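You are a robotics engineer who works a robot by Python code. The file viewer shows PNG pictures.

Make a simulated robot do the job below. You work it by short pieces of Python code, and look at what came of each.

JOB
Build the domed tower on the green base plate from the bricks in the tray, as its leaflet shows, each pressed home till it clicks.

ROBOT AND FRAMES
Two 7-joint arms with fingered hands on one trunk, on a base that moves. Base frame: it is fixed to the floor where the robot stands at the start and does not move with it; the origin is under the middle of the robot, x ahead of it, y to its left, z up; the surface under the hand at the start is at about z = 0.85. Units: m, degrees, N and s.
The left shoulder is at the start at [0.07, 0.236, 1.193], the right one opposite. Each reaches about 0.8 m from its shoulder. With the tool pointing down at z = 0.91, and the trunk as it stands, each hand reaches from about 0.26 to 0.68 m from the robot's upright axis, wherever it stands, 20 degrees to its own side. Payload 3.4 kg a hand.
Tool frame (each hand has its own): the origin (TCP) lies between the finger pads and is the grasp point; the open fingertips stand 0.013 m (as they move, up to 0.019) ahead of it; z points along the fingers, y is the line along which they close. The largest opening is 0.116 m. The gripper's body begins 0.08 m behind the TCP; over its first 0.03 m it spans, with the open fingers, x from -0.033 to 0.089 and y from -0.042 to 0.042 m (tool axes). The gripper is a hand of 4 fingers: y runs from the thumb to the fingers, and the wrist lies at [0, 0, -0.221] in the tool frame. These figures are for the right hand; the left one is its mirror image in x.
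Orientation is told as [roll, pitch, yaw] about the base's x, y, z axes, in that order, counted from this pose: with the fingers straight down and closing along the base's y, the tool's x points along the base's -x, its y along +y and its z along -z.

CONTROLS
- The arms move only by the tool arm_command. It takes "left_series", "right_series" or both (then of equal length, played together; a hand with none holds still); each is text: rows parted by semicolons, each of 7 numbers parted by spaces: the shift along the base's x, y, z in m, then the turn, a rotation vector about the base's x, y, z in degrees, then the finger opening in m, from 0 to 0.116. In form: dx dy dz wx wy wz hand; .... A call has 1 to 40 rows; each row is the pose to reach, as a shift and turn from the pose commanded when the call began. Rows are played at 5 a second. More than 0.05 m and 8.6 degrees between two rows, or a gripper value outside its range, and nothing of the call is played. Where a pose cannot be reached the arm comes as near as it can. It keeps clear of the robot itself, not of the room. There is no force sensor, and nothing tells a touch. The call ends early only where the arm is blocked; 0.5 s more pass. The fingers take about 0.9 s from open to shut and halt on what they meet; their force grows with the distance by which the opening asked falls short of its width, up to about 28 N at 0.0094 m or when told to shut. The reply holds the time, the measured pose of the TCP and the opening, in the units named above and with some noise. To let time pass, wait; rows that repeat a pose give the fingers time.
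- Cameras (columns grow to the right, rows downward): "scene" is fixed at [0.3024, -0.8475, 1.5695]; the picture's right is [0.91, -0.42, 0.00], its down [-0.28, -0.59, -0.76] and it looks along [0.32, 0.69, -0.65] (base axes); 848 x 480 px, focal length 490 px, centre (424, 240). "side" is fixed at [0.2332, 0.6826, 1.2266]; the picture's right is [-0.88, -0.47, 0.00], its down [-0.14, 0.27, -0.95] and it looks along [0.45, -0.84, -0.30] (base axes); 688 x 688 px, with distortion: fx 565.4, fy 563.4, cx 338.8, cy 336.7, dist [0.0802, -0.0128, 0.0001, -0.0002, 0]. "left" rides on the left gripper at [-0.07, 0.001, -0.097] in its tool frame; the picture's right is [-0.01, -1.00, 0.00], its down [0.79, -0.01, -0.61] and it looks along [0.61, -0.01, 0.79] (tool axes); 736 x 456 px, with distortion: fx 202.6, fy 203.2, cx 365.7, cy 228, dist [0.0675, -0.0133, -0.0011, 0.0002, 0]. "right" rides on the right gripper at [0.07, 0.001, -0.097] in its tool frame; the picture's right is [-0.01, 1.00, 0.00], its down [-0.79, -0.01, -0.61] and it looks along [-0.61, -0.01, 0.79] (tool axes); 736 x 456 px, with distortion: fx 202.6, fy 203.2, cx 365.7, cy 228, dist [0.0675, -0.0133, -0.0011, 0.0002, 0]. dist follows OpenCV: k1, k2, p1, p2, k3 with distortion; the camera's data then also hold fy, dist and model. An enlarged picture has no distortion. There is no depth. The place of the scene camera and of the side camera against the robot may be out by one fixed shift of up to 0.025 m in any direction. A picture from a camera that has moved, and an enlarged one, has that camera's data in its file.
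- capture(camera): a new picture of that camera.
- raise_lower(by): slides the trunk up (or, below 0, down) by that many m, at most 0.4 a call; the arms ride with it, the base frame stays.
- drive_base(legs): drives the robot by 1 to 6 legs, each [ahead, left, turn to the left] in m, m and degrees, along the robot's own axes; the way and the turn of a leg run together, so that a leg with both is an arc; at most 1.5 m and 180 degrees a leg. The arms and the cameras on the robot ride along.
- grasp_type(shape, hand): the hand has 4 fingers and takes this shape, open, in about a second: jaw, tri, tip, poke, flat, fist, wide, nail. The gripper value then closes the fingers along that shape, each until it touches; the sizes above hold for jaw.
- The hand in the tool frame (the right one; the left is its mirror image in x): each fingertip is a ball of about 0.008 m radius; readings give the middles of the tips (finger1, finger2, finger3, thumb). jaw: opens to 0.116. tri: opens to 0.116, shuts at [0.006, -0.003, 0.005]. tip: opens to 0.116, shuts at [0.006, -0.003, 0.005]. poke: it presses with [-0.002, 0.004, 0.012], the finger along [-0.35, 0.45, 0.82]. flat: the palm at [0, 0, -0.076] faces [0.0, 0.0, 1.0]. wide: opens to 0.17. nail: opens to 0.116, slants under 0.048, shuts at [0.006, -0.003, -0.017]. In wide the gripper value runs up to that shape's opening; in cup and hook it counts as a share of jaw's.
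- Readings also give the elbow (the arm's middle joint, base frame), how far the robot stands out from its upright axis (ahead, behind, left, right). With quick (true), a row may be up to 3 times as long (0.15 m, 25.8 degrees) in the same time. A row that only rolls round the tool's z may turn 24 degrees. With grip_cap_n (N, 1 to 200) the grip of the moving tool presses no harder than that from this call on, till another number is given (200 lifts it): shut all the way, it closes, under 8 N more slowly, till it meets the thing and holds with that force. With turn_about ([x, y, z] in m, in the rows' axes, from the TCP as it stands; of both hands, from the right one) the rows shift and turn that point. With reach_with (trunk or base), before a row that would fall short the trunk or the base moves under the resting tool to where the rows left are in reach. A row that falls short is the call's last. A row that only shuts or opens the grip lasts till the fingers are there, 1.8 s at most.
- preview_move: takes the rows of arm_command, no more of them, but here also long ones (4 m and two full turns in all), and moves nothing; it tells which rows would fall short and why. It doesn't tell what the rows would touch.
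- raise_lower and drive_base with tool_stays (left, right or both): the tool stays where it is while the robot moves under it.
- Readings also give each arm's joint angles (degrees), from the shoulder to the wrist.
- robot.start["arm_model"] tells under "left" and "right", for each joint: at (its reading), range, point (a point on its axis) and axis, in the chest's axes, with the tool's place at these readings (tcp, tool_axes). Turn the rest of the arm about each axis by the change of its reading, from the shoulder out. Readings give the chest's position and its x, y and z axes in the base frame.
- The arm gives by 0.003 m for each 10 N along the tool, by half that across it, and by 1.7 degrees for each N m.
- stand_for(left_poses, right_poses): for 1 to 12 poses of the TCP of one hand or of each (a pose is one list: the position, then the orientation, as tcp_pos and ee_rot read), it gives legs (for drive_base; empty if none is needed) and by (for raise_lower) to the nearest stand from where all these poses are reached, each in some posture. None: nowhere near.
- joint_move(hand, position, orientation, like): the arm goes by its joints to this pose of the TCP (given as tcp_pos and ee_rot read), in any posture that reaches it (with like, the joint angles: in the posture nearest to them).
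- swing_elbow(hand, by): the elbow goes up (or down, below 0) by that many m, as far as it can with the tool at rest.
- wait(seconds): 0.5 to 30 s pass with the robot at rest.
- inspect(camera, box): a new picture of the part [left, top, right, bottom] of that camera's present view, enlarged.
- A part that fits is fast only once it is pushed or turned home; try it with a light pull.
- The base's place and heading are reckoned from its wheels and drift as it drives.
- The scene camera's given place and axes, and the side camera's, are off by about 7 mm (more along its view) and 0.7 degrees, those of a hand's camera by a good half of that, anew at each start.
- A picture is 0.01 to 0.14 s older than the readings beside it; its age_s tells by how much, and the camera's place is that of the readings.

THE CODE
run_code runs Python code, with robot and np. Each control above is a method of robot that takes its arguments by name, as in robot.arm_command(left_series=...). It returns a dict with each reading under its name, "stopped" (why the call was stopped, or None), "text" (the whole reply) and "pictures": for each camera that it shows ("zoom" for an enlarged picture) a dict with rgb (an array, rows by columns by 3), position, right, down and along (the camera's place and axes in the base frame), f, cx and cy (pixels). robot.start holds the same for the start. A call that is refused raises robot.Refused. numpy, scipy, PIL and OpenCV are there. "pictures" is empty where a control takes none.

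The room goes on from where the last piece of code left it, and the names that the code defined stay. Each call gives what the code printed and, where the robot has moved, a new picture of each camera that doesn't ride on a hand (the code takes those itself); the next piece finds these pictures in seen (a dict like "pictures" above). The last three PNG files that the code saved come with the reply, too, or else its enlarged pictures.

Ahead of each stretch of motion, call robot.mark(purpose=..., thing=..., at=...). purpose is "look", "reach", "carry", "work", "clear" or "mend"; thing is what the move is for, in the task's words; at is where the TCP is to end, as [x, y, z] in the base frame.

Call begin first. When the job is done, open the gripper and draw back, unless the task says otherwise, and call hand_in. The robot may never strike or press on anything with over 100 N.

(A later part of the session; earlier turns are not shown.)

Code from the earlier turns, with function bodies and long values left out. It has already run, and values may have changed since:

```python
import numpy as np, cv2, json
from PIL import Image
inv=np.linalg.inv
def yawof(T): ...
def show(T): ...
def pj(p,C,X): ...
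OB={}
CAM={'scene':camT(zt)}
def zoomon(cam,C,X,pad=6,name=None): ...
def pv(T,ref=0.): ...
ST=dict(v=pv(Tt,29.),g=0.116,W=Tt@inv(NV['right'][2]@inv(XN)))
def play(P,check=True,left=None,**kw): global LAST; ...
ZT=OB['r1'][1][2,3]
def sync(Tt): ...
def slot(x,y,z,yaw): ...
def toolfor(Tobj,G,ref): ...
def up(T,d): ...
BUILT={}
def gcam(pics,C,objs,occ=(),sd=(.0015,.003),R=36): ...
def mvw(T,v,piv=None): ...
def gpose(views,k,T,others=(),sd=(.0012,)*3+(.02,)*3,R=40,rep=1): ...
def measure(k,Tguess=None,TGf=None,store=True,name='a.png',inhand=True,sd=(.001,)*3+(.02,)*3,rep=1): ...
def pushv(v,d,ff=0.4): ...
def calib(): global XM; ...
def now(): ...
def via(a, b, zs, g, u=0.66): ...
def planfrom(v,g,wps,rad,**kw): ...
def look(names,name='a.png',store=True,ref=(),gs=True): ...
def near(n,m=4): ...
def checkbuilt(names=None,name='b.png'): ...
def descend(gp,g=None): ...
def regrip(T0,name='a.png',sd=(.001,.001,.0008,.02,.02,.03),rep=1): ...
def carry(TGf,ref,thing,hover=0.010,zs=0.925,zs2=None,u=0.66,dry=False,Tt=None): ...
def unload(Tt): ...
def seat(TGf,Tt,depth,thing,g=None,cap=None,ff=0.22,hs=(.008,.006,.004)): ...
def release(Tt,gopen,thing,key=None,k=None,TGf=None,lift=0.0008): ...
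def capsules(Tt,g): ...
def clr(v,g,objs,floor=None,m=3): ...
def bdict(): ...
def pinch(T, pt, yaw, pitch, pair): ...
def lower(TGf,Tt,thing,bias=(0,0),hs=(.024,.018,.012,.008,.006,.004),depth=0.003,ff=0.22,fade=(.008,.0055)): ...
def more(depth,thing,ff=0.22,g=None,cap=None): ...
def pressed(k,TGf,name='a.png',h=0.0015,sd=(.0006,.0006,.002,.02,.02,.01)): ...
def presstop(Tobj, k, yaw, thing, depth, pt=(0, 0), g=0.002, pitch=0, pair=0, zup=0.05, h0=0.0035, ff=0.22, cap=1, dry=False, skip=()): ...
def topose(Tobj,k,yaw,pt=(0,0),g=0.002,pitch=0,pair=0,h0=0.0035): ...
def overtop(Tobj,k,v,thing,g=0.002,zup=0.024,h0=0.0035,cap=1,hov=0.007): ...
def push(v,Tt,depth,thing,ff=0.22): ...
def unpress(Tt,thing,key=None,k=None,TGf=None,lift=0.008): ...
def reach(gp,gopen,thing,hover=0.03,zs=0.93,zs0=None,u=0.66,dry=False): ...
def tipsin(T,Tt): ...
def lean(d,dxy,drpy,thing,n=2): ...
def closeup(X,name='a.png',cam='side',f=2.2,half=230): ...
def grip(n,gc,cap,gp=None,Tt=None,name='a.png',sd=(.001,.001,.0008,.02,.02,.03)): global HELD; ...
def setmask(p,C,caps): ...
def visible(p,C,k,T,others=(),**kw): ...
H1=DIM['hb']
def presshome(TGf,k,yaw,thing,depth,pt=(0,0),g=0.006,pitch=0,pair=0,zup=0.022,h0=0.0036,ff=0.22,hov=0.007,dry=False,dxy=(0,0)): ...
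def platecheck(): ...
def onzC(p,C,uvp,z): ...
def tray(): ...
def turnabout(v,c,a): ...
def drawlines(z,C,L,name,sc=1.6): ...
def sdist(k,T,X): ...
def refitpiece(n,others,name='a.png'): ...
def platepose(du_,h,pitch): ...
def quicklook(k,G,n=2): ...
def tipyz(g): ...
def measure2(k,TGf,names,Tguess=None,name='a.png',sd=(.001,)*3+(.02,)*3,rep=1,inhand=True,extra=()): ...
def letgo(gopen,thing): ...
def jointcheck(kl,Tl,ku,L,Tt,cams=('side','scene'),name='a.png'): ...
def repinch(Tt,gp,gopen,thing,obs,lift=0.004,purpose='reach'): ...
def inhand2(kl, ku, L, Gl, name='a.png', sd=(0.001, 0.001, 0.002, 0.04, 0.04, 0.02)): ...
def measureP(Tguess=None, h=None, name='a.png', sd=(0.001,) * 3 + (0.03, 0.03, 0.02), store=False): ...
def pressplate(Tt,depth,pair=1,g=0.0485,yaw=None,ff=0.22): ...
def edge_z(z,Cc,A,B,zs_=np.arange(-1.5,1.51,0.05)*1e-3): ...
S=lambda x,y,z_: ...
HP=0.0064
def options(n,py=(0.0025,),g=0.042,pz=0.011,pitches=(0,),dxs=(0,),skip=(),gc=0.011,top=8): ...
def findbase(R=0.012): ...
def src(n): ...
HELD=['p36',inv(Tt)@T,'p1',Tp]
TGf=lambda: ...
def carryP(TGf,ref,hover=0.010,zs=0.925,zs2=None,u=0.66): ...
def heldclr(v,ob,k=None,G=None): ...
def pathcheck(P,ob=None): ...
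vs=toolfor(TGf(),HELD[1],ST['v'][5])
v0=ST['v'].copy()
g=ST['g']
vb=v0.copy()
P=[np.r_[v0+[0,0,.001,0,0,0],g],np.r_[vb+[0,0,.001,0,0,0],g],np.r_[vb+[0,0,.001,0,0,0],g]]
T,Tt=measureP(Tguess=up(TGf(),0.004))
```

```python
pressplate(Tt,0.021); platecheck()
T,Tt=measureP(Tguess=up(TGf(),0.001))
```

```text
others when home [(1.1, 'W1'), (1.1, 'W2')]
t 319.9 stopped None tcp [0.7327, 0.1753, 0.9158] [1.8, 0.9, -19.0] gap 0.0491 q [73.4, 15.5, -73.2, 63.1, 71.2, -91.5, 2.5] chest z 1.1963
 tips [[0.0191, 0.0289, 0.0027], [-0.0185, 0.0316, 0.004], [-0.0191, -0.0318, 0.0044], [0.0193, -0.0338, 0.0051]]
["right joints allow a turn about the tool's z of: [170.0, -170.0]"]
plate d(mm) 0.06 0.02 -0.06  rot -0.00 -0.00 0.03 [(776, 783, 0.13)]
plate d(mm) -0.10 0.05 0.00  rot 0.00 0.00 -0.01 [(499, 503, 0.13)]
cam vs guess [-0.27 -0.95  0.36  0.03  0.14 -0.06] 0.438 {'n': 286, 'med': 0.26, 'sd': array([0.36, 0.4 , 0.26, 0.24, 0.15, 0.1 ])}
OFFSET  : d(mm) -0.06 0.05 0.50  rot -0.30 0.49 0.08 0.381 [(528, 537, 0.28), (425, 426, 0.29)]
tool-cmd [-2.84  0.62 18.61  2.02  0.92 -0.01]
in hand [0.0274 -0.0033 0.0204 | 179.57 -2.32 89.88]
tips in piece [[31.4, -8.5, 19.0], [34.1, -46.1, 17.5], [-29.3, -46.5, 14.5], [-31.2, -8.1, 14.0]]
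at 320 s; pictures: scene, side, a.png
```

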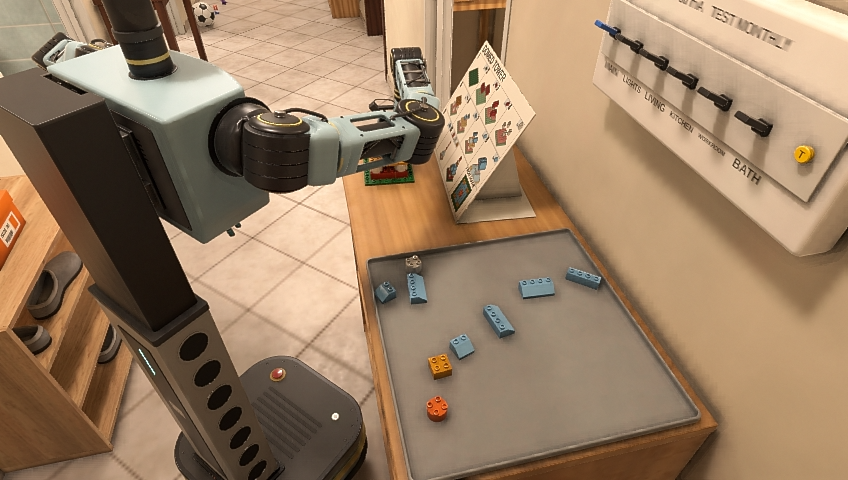

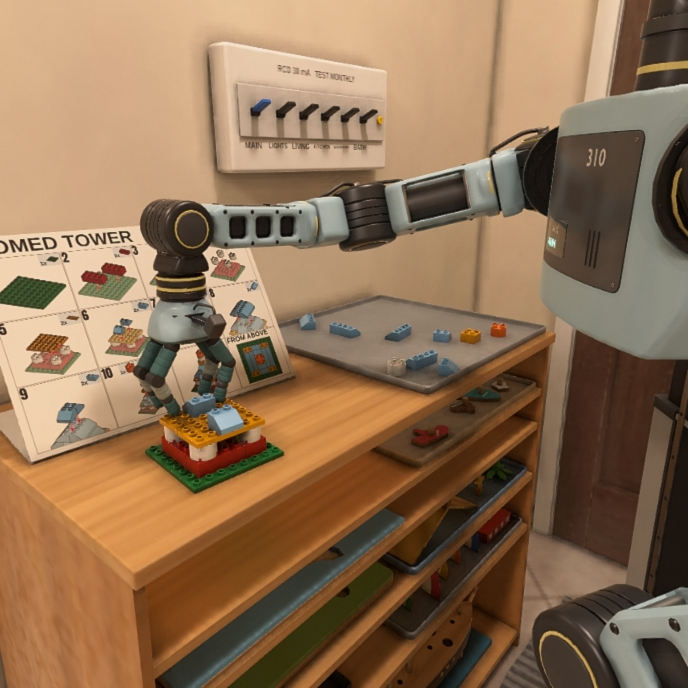

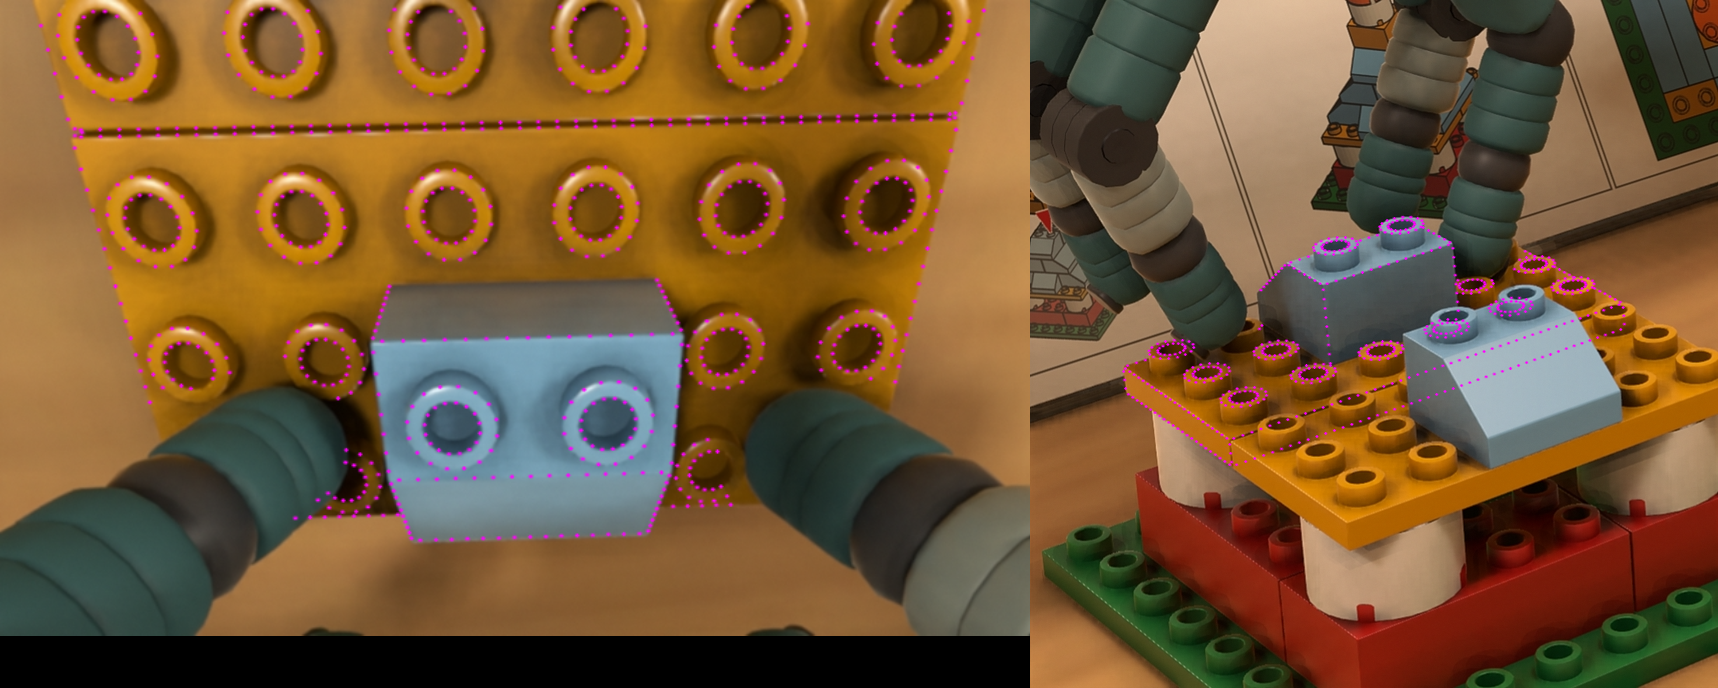

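```python
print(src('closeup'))
def close2(X,cam,half=18,size=760):
    u=pj(dict(seen[cam]),CAM[cam],X)[0] if False else None
    z=zoomon(cam,CAM[cam],np.array(X)+np.array([[a,b,c] for a in (-.02,.02) for b in (-.02,.02) for c in (-.015,.015)]),pad=2)
    u=pj(z,CAM[cam],np.array([X]))[0].astype(int); H,W=z['rgb'].shape[:2]; h=min(half,H//2); o=np.clip(u-h,0,[W-2*h,H-2*h])
    return cv2.resize(z['rgb'][o[1]:o[1]+2*h,o[0]:o[0]+2*h],(size,size),interpolation=cv2.INTER_CUBIC)
B=OB['base'][1]
a=close2(slot(16,48,2*H1,0)[:3,3],'side',200); b=close2(slot(8,-48,2*H1,0)[:3,3],'scene',120)
Image.fromarray(np.concatenate([a,b],1)).save('a.png')
```

```text
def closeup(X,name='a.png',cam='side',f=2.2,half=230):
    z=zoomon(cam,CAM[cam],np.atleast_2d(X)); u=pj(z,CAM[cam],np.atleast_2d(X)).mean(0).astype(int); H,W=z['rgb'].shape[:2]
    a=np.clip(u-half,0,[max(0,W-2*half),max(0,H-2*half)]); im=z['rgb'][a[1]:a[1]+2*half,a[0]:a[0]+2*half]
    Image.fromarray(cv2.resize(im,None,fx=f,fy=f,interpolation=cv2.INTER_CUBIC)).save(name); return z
at 320 s; pictures: a.png
```

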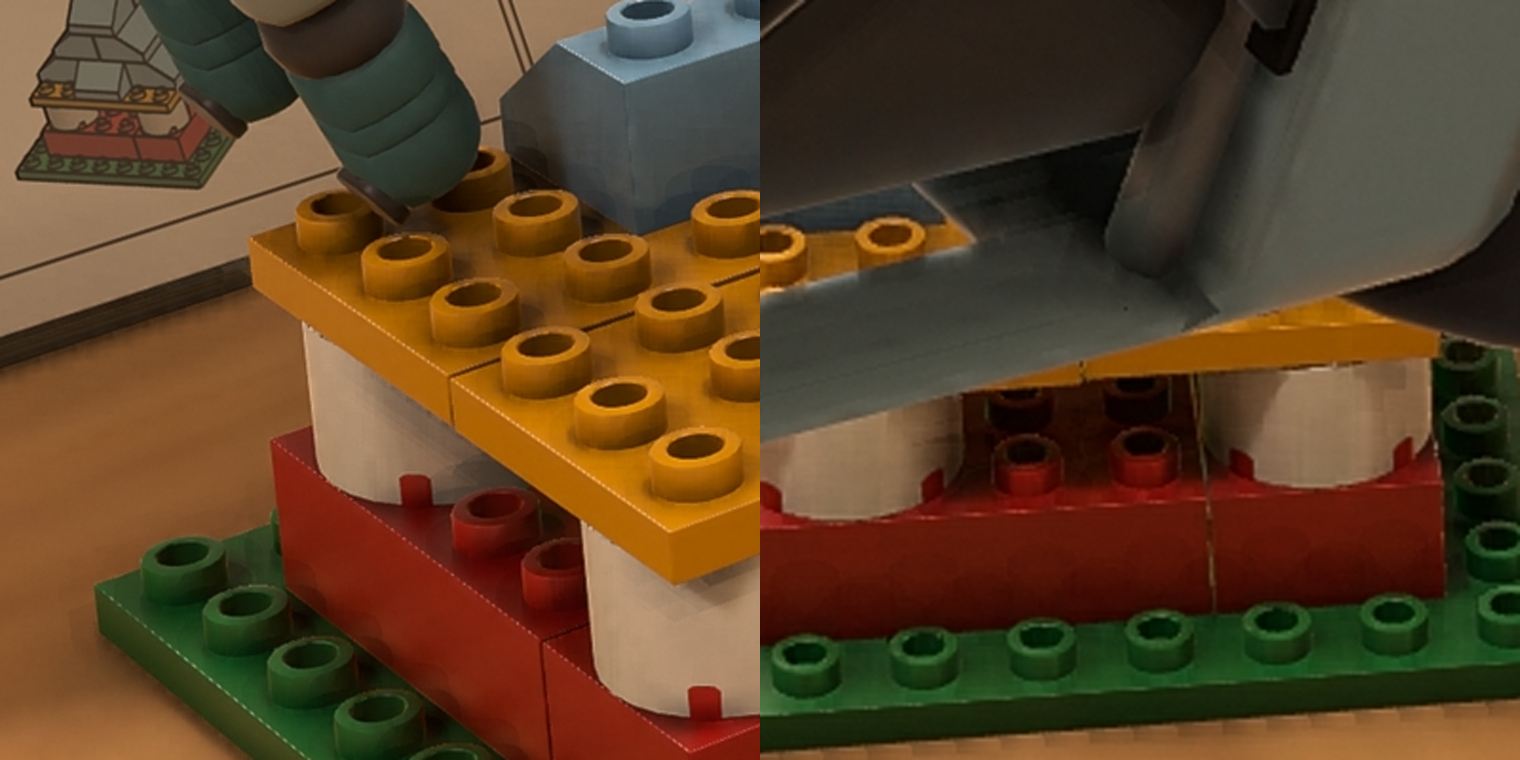

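```python
lean(0.003,(-1.5,-1),(2.2,0,0),'yellow plate'); platecheck()
T,Tt=measureP(Tguess=up(TGf(),0.0005),name='b.png')
a=close2(slot(16,48,2*H1,0)[:3,3],'side',200); b=close2(slot(8,-48,2*H1,0)[:3,3],'scene',80)
Image.fromarray(np.concatenate([a,b],1)).save('a.png')
```

```text
t 320.9 stopped None tcp [0.7297, 0.1736, 0.9153] [4.1, 1.1, -19.2] gap 0.0475 q [72.4, 17.7, -72.5, 66.6, 70.9, -90.0, 3.7] chest z 1.1954
 tips [[0.0187, 0.0315, 0.0057], [-0.0185, 0.0316, 0.004], [-0.0191, -0.0318, 0.0044], [0.0175, -0.0329, 0.0037]]
["right joints allow a turn about the tool's z of: [170.0, -170.0]"]
plate d(mm) -0.02 0.07 -0.05  rot 0.00 -0.00 0.01 [(775, 783, 0.13)]
plate d(mm) -0.08 0.04 0.00  rot 0.00 0.00 -0.01 [(497, 503, 0.13)]
cam vs guess [-0.46  0.49  0.15  0.02  0.21 -0.2 ] 0.433 {'n': 249, 'med': 0.27, 'sd': array([0.38, 0.41, 0.27, 0.25, 0.17, 0.1 ])}
OFFSET  : d(mm) -0.06 0.05 0.33  rot -0.11 0.28 0.08 0.386 [(538, 542, 0.28), (411, 413, 0.24)]
tool-cmd [-2.66 -1.27 22.22  1.96  1.11  0.03]
in hand [0.0273 -0.0018 0.0213 | 179.18 -4.27 89.92]
tips in piece [[32.1, -8.9, 18.0], [32.0, -46.1, 19.1], [-31.2, -46.5, 14.0], [-32.3, -9.9, 15.1]]
at 321 s; pictures: scene, side, b.png, a.png
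```

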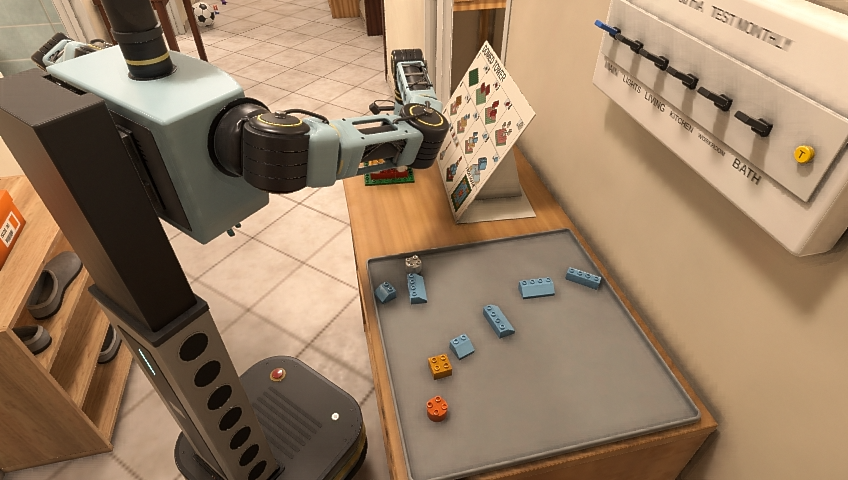

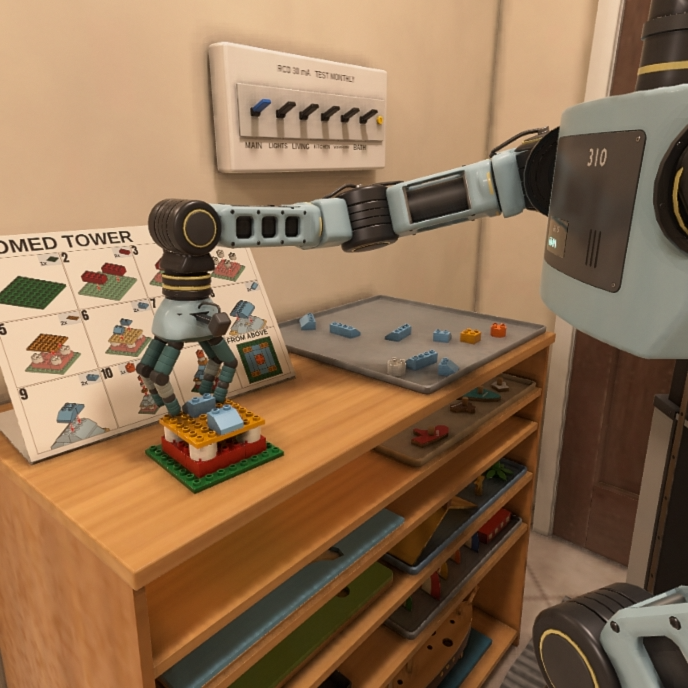

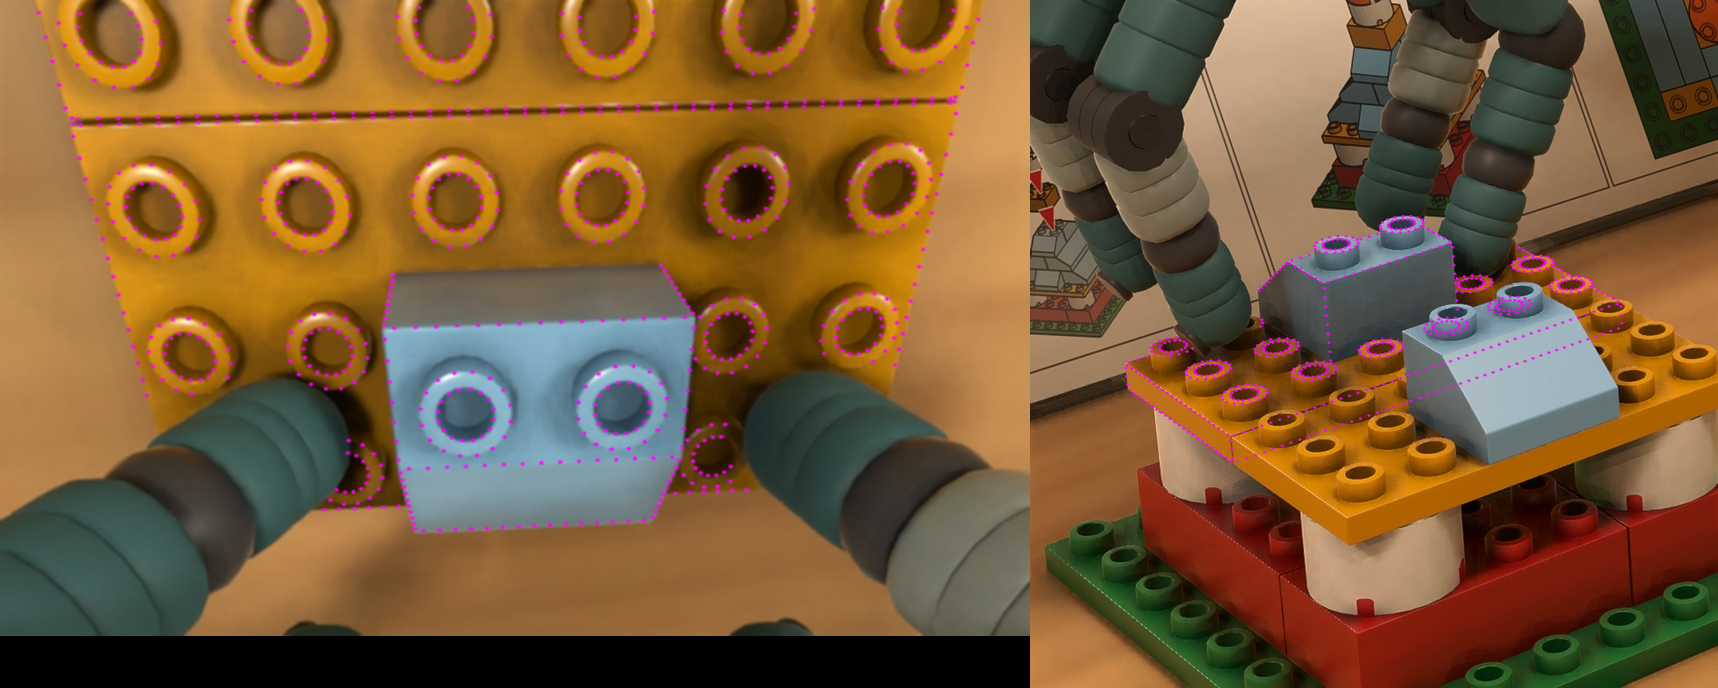

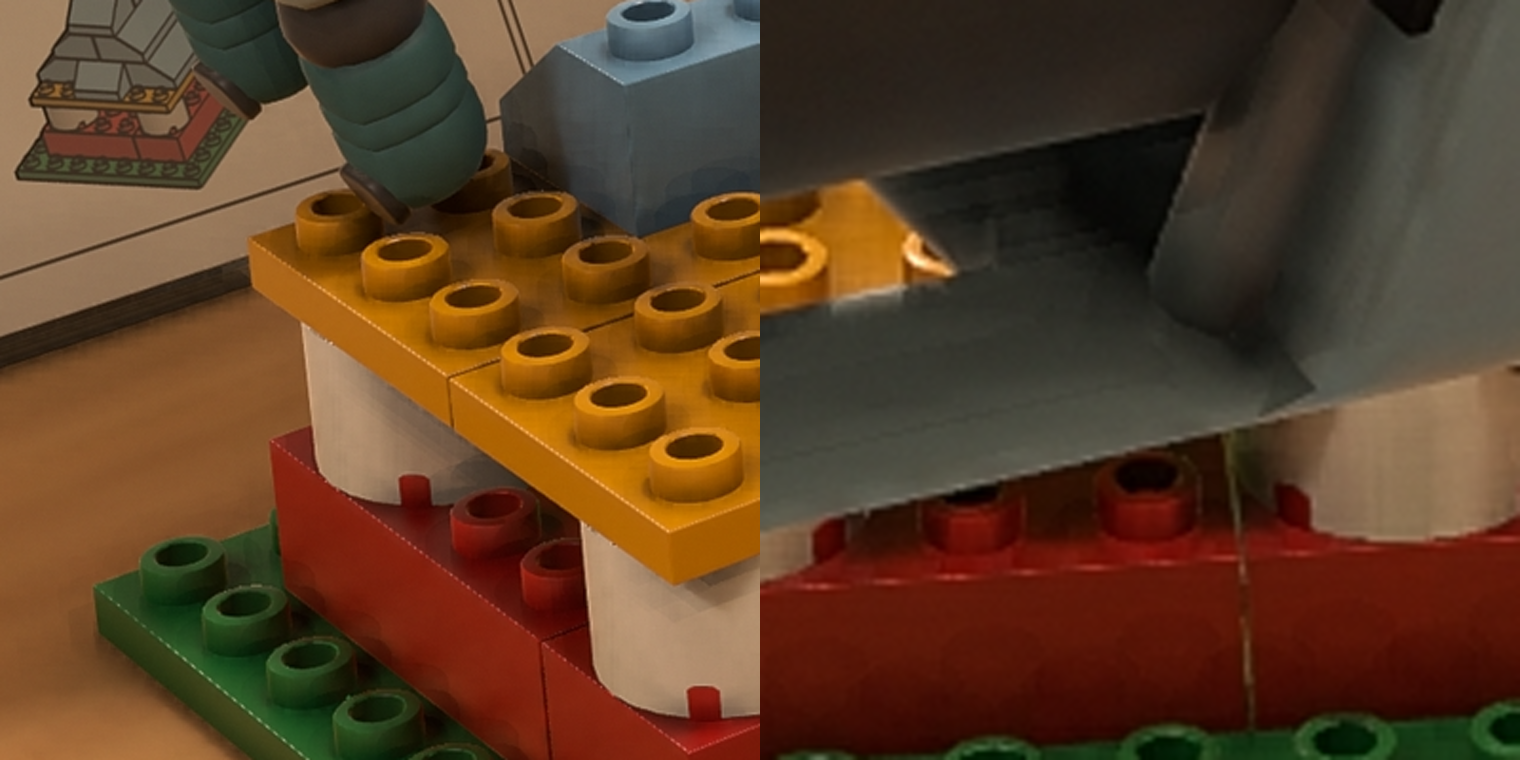

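```python
Bi=inv(OB['base'][1]); BUILT['P2']=('p36',Bi@slot(24,0,2*H1+0.0004,90)); BUILT['S2']=('s22',Bi@slot(32,0,2*H1+HP,90))
def liftoff(Tt,thing,lift=0.008,step=0.004):
    vn=pv(Tt,ST['v'][5]); vn[3:]=ST['v'][3:]; va=ST['v'].copy(); g=ST['g']
    n=max(1,int(np.ceil((vn[2]-va[2])/step)))
    P=np.array([np.r_[va+(vn-va)*s,g] for s in np.arange(1,n+1)/n]+[np.r_[vn+[0,0,lift*s,0,0,0],g] for s in (.35,1)])
    robot.mark(purpose='clear',thing=thing,at=list(P[-1,:3])); play(P,check=False); ST['pre']=None
liftoff(Tt,'yellow plate',lift=0.010)
checkbuilt(['P1','P2','S1','S2'])
for n in ['L4','L3','L2','L1']: options(n,py=(0.003,),g=0.074,gc=0.046,pitches=(0,10),top=4)
print(show(OB['base'][1]))
```

```text
t 323.2 stopped None tcp [0.7311, 0.174, 0.9262] [2.4, 0.2, -19.3] gap 0.049 q [73.7, 17.7, -72.3, 68.3, 70.8, -93.2, 5.3] chest z 1.1948
 tips [[0.0192, 0.0328, 0.004], [-0.0185, 0.0316, 0.004], [-0.0191, -0.0318, 0.0044], [0.0175, -0.0329, 0.0037]]
["right joints allow a turn about the tool's z of: [170.0, -170.0]"]
plate d(mm) 1.22 2.83 -0.05  rot -0.00 0.00 0.67 [(764, 782, 0.13)]
P1 height error mm -0.11 0.38 [(652, 654, 0.31)]
S1 height error mm -0.02 0.45 [(235, 236, 0.38)]
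P2 height error mm -0.03 0.33 [(487, 492, 0.26)]
S2 height error mm -0.03 0.41 [(188, 188, 0.19)]
L4 (-6.0, 36, 1, 0, 0.003, 0, (-6.0, 'rim'), (-1.4, 'rim'))
L4 (-6.0, 36, 1, -10, 0.003, 0, (-6.0, 'rim'), (2.2, 'rim'))
L4 (-6.0, 36, -1, 10, 0.003, 0, (-6.0, 'rim'), (3.1, 'rim'))
L4 (-6.0, 36, -1, 0, 0.003, 0, (-6.0, 'rim'), (3.4, 'rim'))
L3 (5.3, 73, 1, 0, 0.003, 0, (5.3, 'L3'), (23.5, 'L4'))
L3 (5.3, 73, 1, -10, 0.003, 0, (5.3, 'L3'), (25.3, 'L4'))
L3 (5.3, 73, -1, 10, 0.003, 0, (5.3, 'L3'), (22.9, 'L4'))
L3 (5.3, 73, -1, 0, 0.003, 0, (5.3, 'L3'), (25.7, 'L4'))
L2 (5.3, 177, 1, 0, 0.003, 0, (5.3, 'L2'), (22.8, 's3'))
L2 (5.3, 177, 1, -10, 0.003, 0, (5.3, 'L2'), (23.9, 's3'))
L2 (5.3, 177, -1, 10, 0.003, 0, (5.3, 'L2'), (31.9, 'L3'))
L2 (5.3, 177, -1, 0, 0.003, 0, (5.3, 'L2'), (30.1, 'L3'))
L1 (-6.8, 162, 1, -10, 0.003, 0, (-6.8, 'w1'), (1.5, 'w1'))
L1 (-6.8, -18, -1, 10, 0.003, 0, (-6.8, 'w1'), (1.5, 'w1'))
L1 (-7.4, 162, 1, 0, 0.003, 0, (-7.4, 'w1'), (1.0, 'w1'))
L1 (-7.4, 162, -1, 0, 0.003, 0, (-7.4, 'w1'), (1.0, 'w1'))
[0.6774 0.1944 0.8506 | 0.00 0.00 -18.04]
at 323 s; pictures: scene, side, b.png
```

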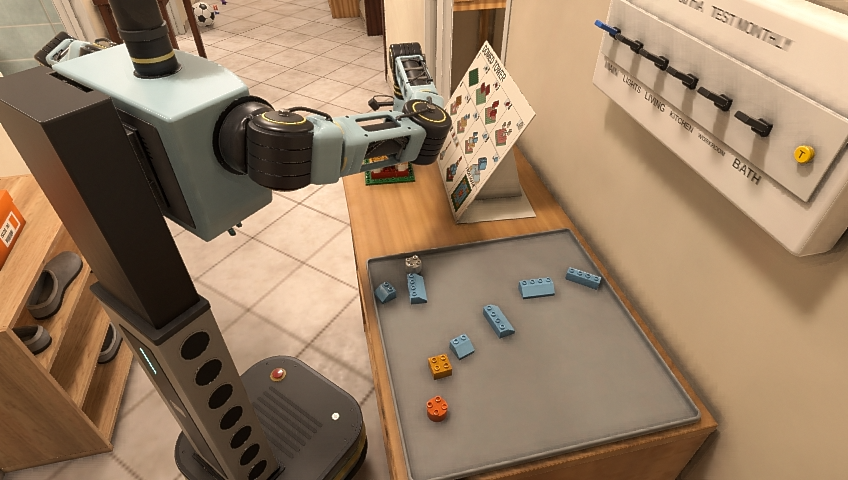

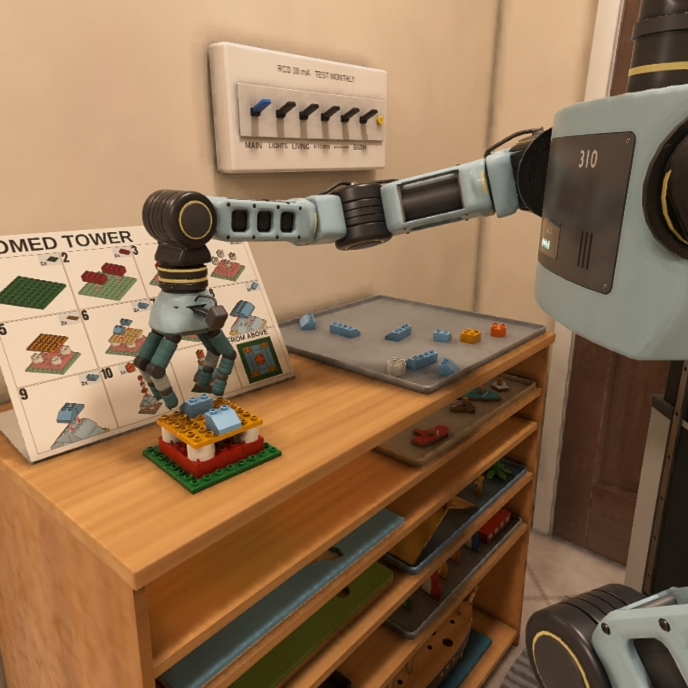

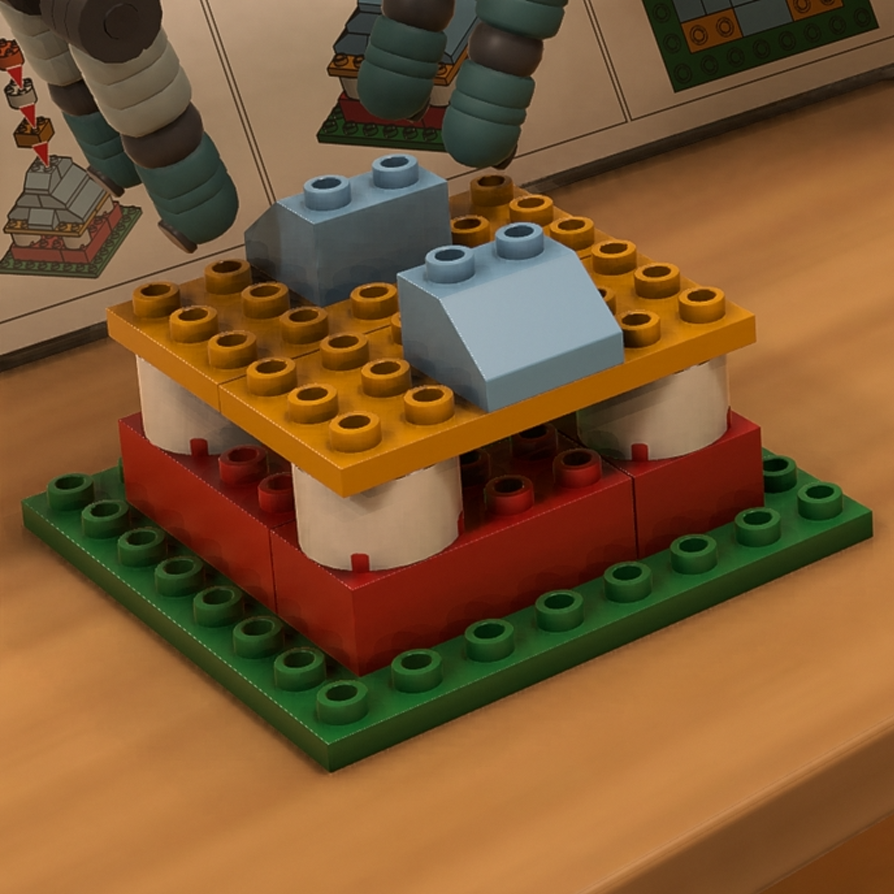

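```python
Tn=now(); print('tool now - cmd',((pv(Tn,ST['v'][5])-ST['v'])*[1e3,1e3,1e3,1,1,1]).round(2),'loaded',pv(Tt,ST['v'][5]),'now',pv(Tn,ST['v'][5]))
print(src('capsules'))
gp=pinch(OB['L3'][1],[0,0.003,0.011],yawof(OB['L3'][1])-90,0,1); print(gp)
print([clr(gp+[0,0,h,0,0,0],0.076,tray()) for h in (0,.01)], clr(gp,0.045,{k:v for k,v in tray().items() if k!='L3'},floor=ZT))
sync(Tn)
reach(gp,0.076,'long blue slope',hover=0.026,zs=0.935,zs0=0.962,u=0.66,dry=True)
```

```text
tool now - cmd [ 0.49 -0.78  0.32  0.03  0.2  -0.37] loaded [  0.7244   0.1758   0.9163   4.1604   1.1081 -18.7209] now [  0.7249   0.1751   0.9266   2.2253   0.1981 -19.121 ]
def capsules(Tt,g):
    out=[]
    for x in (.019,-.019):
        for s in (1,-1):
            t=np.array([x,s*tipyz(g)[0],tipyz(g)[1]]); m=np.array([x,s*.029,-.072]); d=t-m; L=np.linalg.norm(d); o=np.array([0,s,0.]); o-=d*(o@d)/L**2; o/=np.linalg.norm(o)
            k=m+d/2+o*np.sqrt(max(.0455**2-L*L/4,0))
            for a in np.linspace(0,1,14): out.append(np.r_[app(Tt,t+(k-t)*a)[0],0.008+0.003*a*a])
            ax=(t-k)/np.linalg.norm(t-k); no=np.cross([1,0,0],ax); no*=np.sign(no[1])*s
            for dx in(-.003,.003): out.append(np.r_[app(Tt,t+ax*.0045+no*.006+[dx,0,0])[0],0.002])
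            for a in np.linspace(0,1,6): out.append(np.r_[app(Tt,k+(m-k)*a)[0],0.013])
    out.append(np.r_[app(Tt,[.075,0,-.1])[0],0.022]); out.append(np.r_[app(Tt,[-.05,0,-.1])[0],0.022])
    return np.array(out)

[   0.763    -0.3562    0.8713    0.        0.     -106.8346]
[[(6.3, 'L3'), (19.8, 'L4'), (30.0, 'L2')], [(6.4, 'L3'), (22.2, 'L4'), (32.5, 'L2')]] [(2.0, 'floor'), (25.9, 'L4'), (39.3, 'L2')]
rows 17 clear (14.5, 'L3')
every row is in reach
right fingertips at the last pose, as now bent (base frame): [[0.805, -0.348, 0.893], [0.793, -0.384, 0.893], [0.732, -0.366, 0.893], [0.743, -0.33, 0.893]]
at 323 s; pictures: scene, side
```

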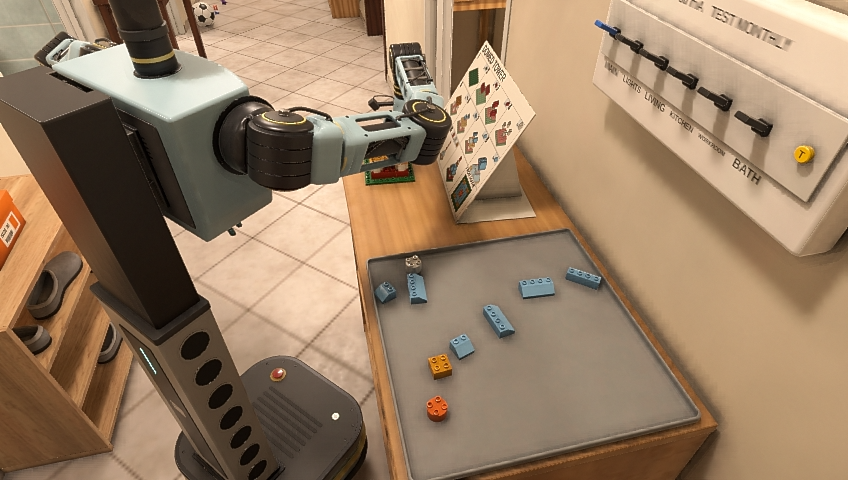

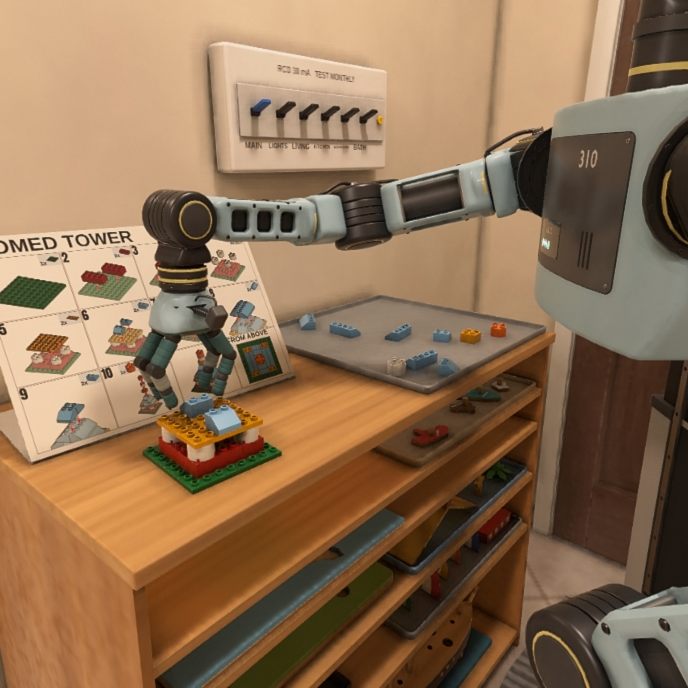

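```python
reach(gp,0.076,'long blue slope',hover=0.026,zs=0.935,zs0=0.962,u=0.66)
Z,C,Cn,Tt=look(['L3','L4','L2'])
```

```text
rows 17 clear (14.5, 'L3')
t 327.8 stopped None tcp [0.7672, -0.3555, 0.8968] [0.0, -0.2, -106.5] gap 0.0735 q [52.0, 101.0, -71.0, 95.7, 94.9, -71.1, 40.5] chest z 1.1921
 tips [[0.0197, 0.0464, 0.0041], [-0.019, 0.0462, 0.0042], [-0.0191, -0.0463, 0.0042], [0.0178, -0.0463, 0.0049]]
["right joints allow a turn about the tool's z of: [130.0, -210.0]"]
cam vs guess [ 0.23  0.52  0.16  0.15 -0.06  0.16] 0.381 {'n': 617, 'med': 0.51, 'sd': array([0.12, 0.2 , 0.08, 0.09, 0.05, 0.03])}
tool-cmd [-1.14  2.16 -0.49  0.02 -0.12  0.28]
at 328 s; pictures: scene, side, a.png
```

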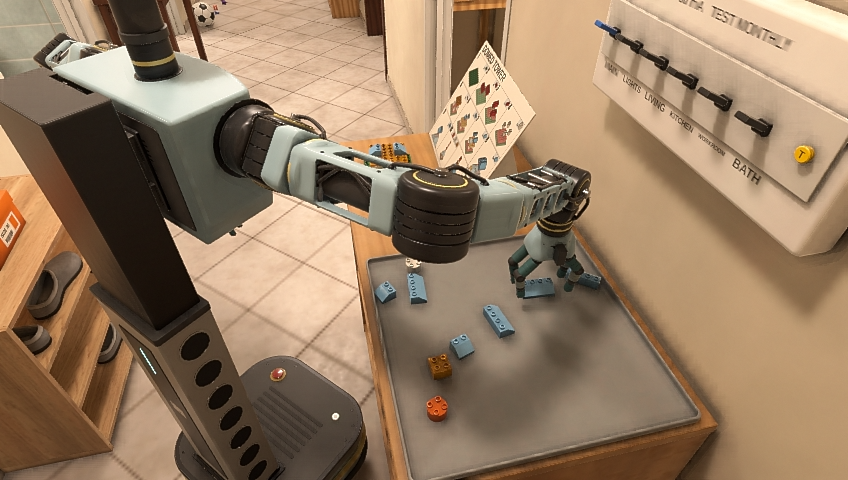

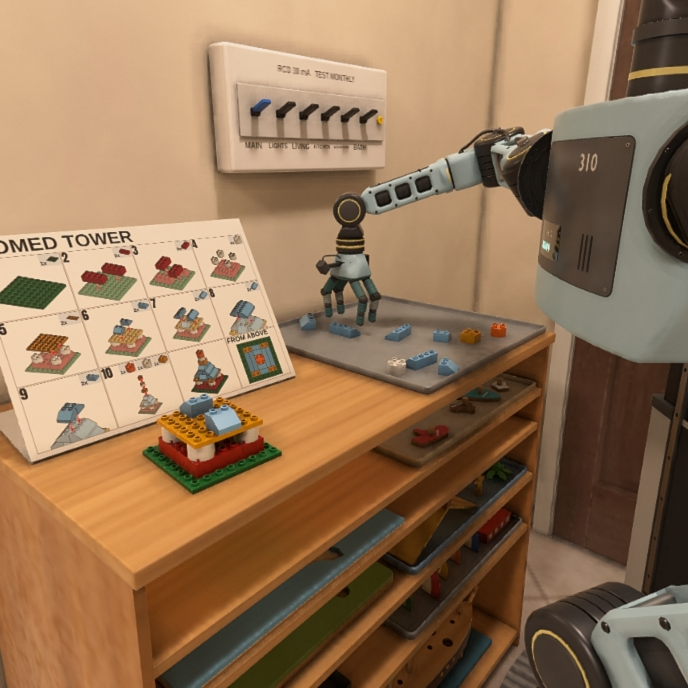

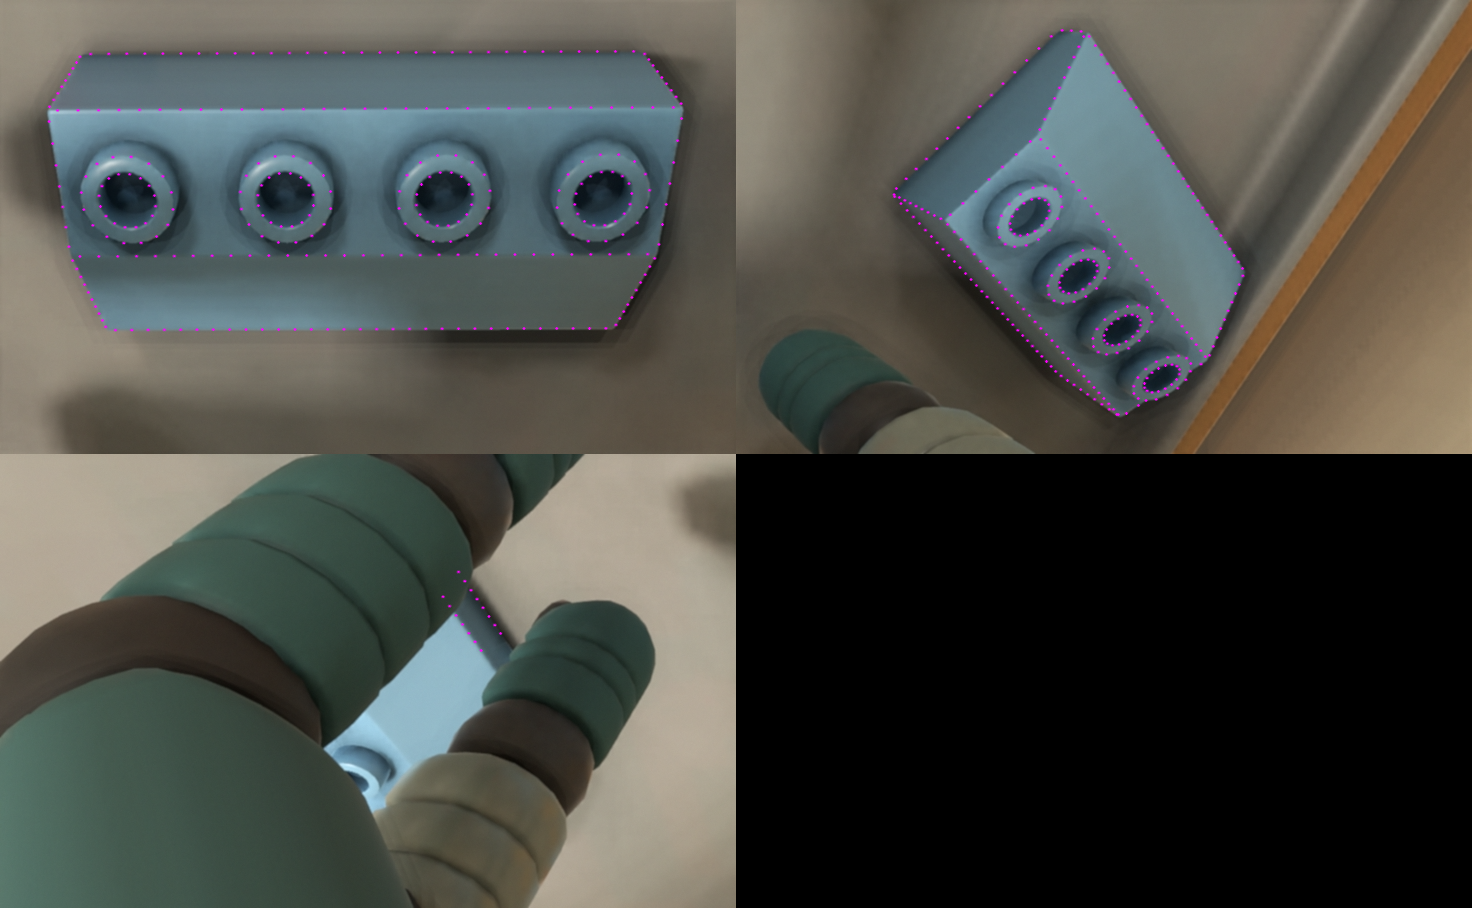

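```python
def descend(Tt,gp,thing,ss=(.68,.38,.13,0)):
    sync(Tt); v0=ST['v'].copy(); H=v0[2]-gp[2]; g=ST['g']
    P=[np.r_[gp+[0,0,H*s,0,0,0],g] for s in ss]
    robot.mark(purpose='reach',thing=thing,at=list(gp[:3])); play(np.array(P),check=False)
descend(Tt,gp,'long blue slope')
Z,C,Cn,Tt=look(['L3','L4'],name=None); tipsin(OB['L3'][1],Tt)
T,Tt=grip('L3',0.052,4,gp,Tt)
```

```text
t 329.2 stopped None tcp [0.769, -0.3594, 0.8705] [-0.2, 0.1, -107.1] gap 0.0735 q [50.3, 99.0, -73.2, 93.5, 94.9, -67.2, 40.2] chest z 1.1921
 tips [[0.0197, 0.0464, 0.0041], [-0.019, 0.0462, 0.0042], [-0.0191, -0.0463, 0.0042], [0.0178, -0.0463, 0.0049]]
["right joints allow a turn about the tool's z of: [130.0, -210.0]"]
cam vs guess [ 0.57  0.6   0.18  0.04 -0.07 -0.04] 0.392 {'n': 593, 'med': 0.47, 'sd': array([0.1 , 0.16, 0.09, 0.09, 0.05, 0.03])}
tool-cmd [ 0.12  0.25 -0.01 -0.09  0.08 -0.23]
tips in piece [[46.5, 3.8, 11.6], [46.2, -34.9, 11.5], [-46.3, -34.6, 11.6], [-46.2, 2.3, 11.0]]
t 330.5 stopped None tcp [0.7692, -0.3593, 0.8706] [-0.2, 0.2, -107.1] gap 0.0544 q [50.3, 99.0, -73.2, 93.4, 95.0, -67.1, 40.1] chest z 1.1921
 tips [[0.0195, 0.0381, 0.0043], [-0.0188, 0.0306, 0.0045], [-0.0188, -0.0297, 0.0035], [0.0177, -0.0371, 0.004]]
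["right joints allow a turn about the tool's z of: [130.0, -210.0]"]
moved d(mm) 1.15 0.22 0.09  rot -0.46 -0.20 0.10 0.413 [(466, 479, 0.25)]
in hand [0.0152 0.0014 0.0156 | 179.37 0.17 89.68] tool-cmd [-0.15  0.72 -0.12  0.11  0.09  0.01]
[[36.7, 3.9, 11.3], [29.0, -34.3, 10.7], [-31.3, -34.0, 11.8], [-38.5, 2.6, 11.8]]
at 330 s; pictures: scene, side, a.png
```

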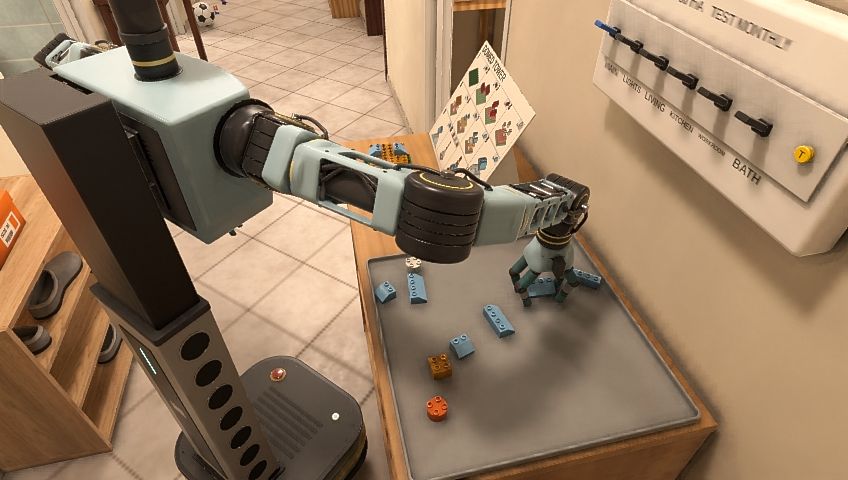

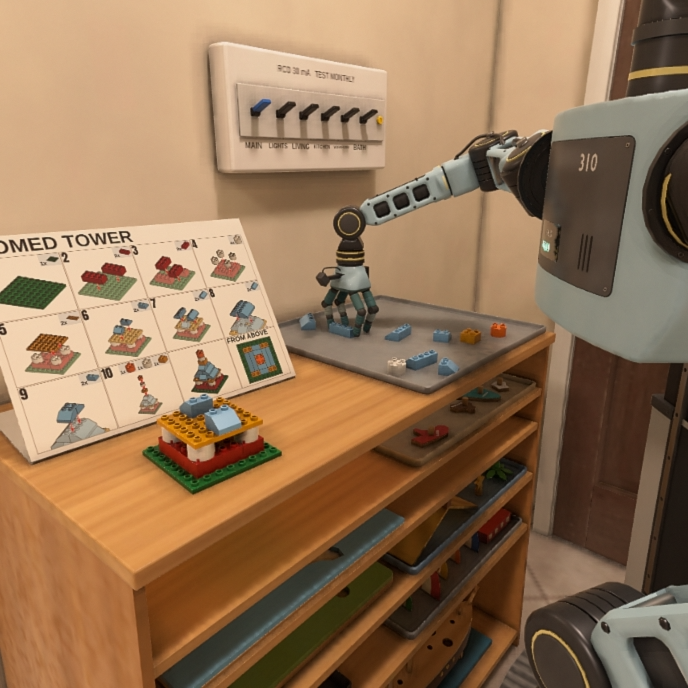

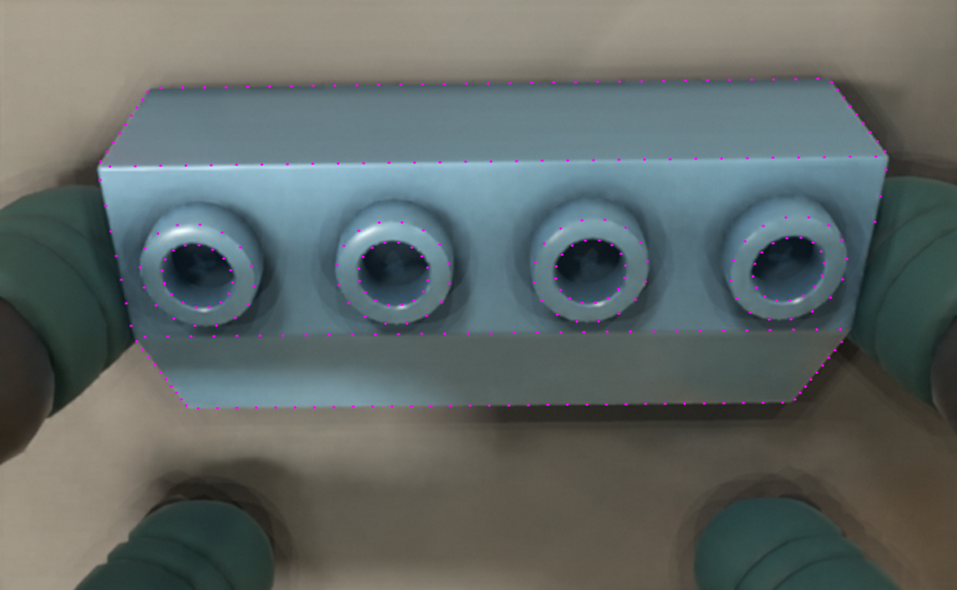

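```python
TGf=lambda:slot(0,-32,2*H1+HP,0)
TH=lambda:slot(0,-36,2*H1+HP,0)
P=carryP(TH,-108,hover=0.011,zs=0.92,zs2=0.955,u=0.65)
ob=tray(); ob.update(bdict()); Q=P[2:]
print(min(heldclr(p[:6],ob) for p in Q),min(clr(p[:6],p[6],ob,m=1)[0] for p in Q))
vs=toolfor(up(TGf(),0.0036),HELD[1],-108); print(vs,clr(vs,0.060,bdict()),clr(vs,0.074,bdict()),clr(vs,0.045,bdict()))
assert min(heldclr(p[:6],ob) for p in Q)[0]>3
carry(TH,-108,'long blue slope',hover=0.011,zs=0.92,zs2=0.955,u=0.65)
platecheck()
T,Tt=measure('s24',TGf=TGf)
```

```text
(4.3, 'S1') (8.7, 'P2')
[   0.6614    0.1498    0.9205   -0.1763    0.6275 -108.3591] [(1.5, 'P2'), (1.7, 'P1'), (4.4, 'S1')] [(2.1, 'P2'), (2.7, 'P1'), (5.3, 'S2')] [(1.5, 'P1'), (2.3, 'P2'), (4.4, 'S1')]
rows 17 to [   0.6602    0.146     0.9279   -0.1763    0.6275 -108.3591]
t 335.1 stopped None tcp [0.6671, 0.142, 0.9279] [0.0, 0.4, -108.3] gap 0.0536 q [70.2, 25.2, -71.9, 89.7, 71.6, -98.4, 107.3] chest z 1.1912
 tips [[0.0195, 0.0381, 0.0043], [-0.0187, 0.0298, 0.0038], [-0.0189, -0.0301, 0.004], [0.0177, -0.0371, 0.004]]
["right joints allow a turn about the tool's z of: [70.0, -280.0]"]
plate d(mm) -0.02 0.00 -0.05  rot 0.00 0.00 -0.00 [(777, 783, 0.13)]
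plate d(mm) -0.07 0.03 0.00  rot 0.00 0.00 -0.01 [(498, 503, 0.13)]
cam vs guess [ 0.57 -0.6   0.16 -0.01  0.14  0.03] 0.391 {'n': 643, 'med': 0.47, 'sd': array([0.18, 0.23, 0.12, 0.12, 0.08, 0.05])}
OFFSET  : d(mm) 0.64 -3.09 10.79  rot -0.21 0.24 0.20 0.4 [(472, 477, 0.23), (330, 333, 0.45)]
tool-cmd [ 0.78  0.52 -0.28  0.3  -0.3   0.26]
in hand [0.0155 0.0014 0.0155 | 179.46 -0.37 89.75]
at 335 s; pictures: scene, side, a.png
```

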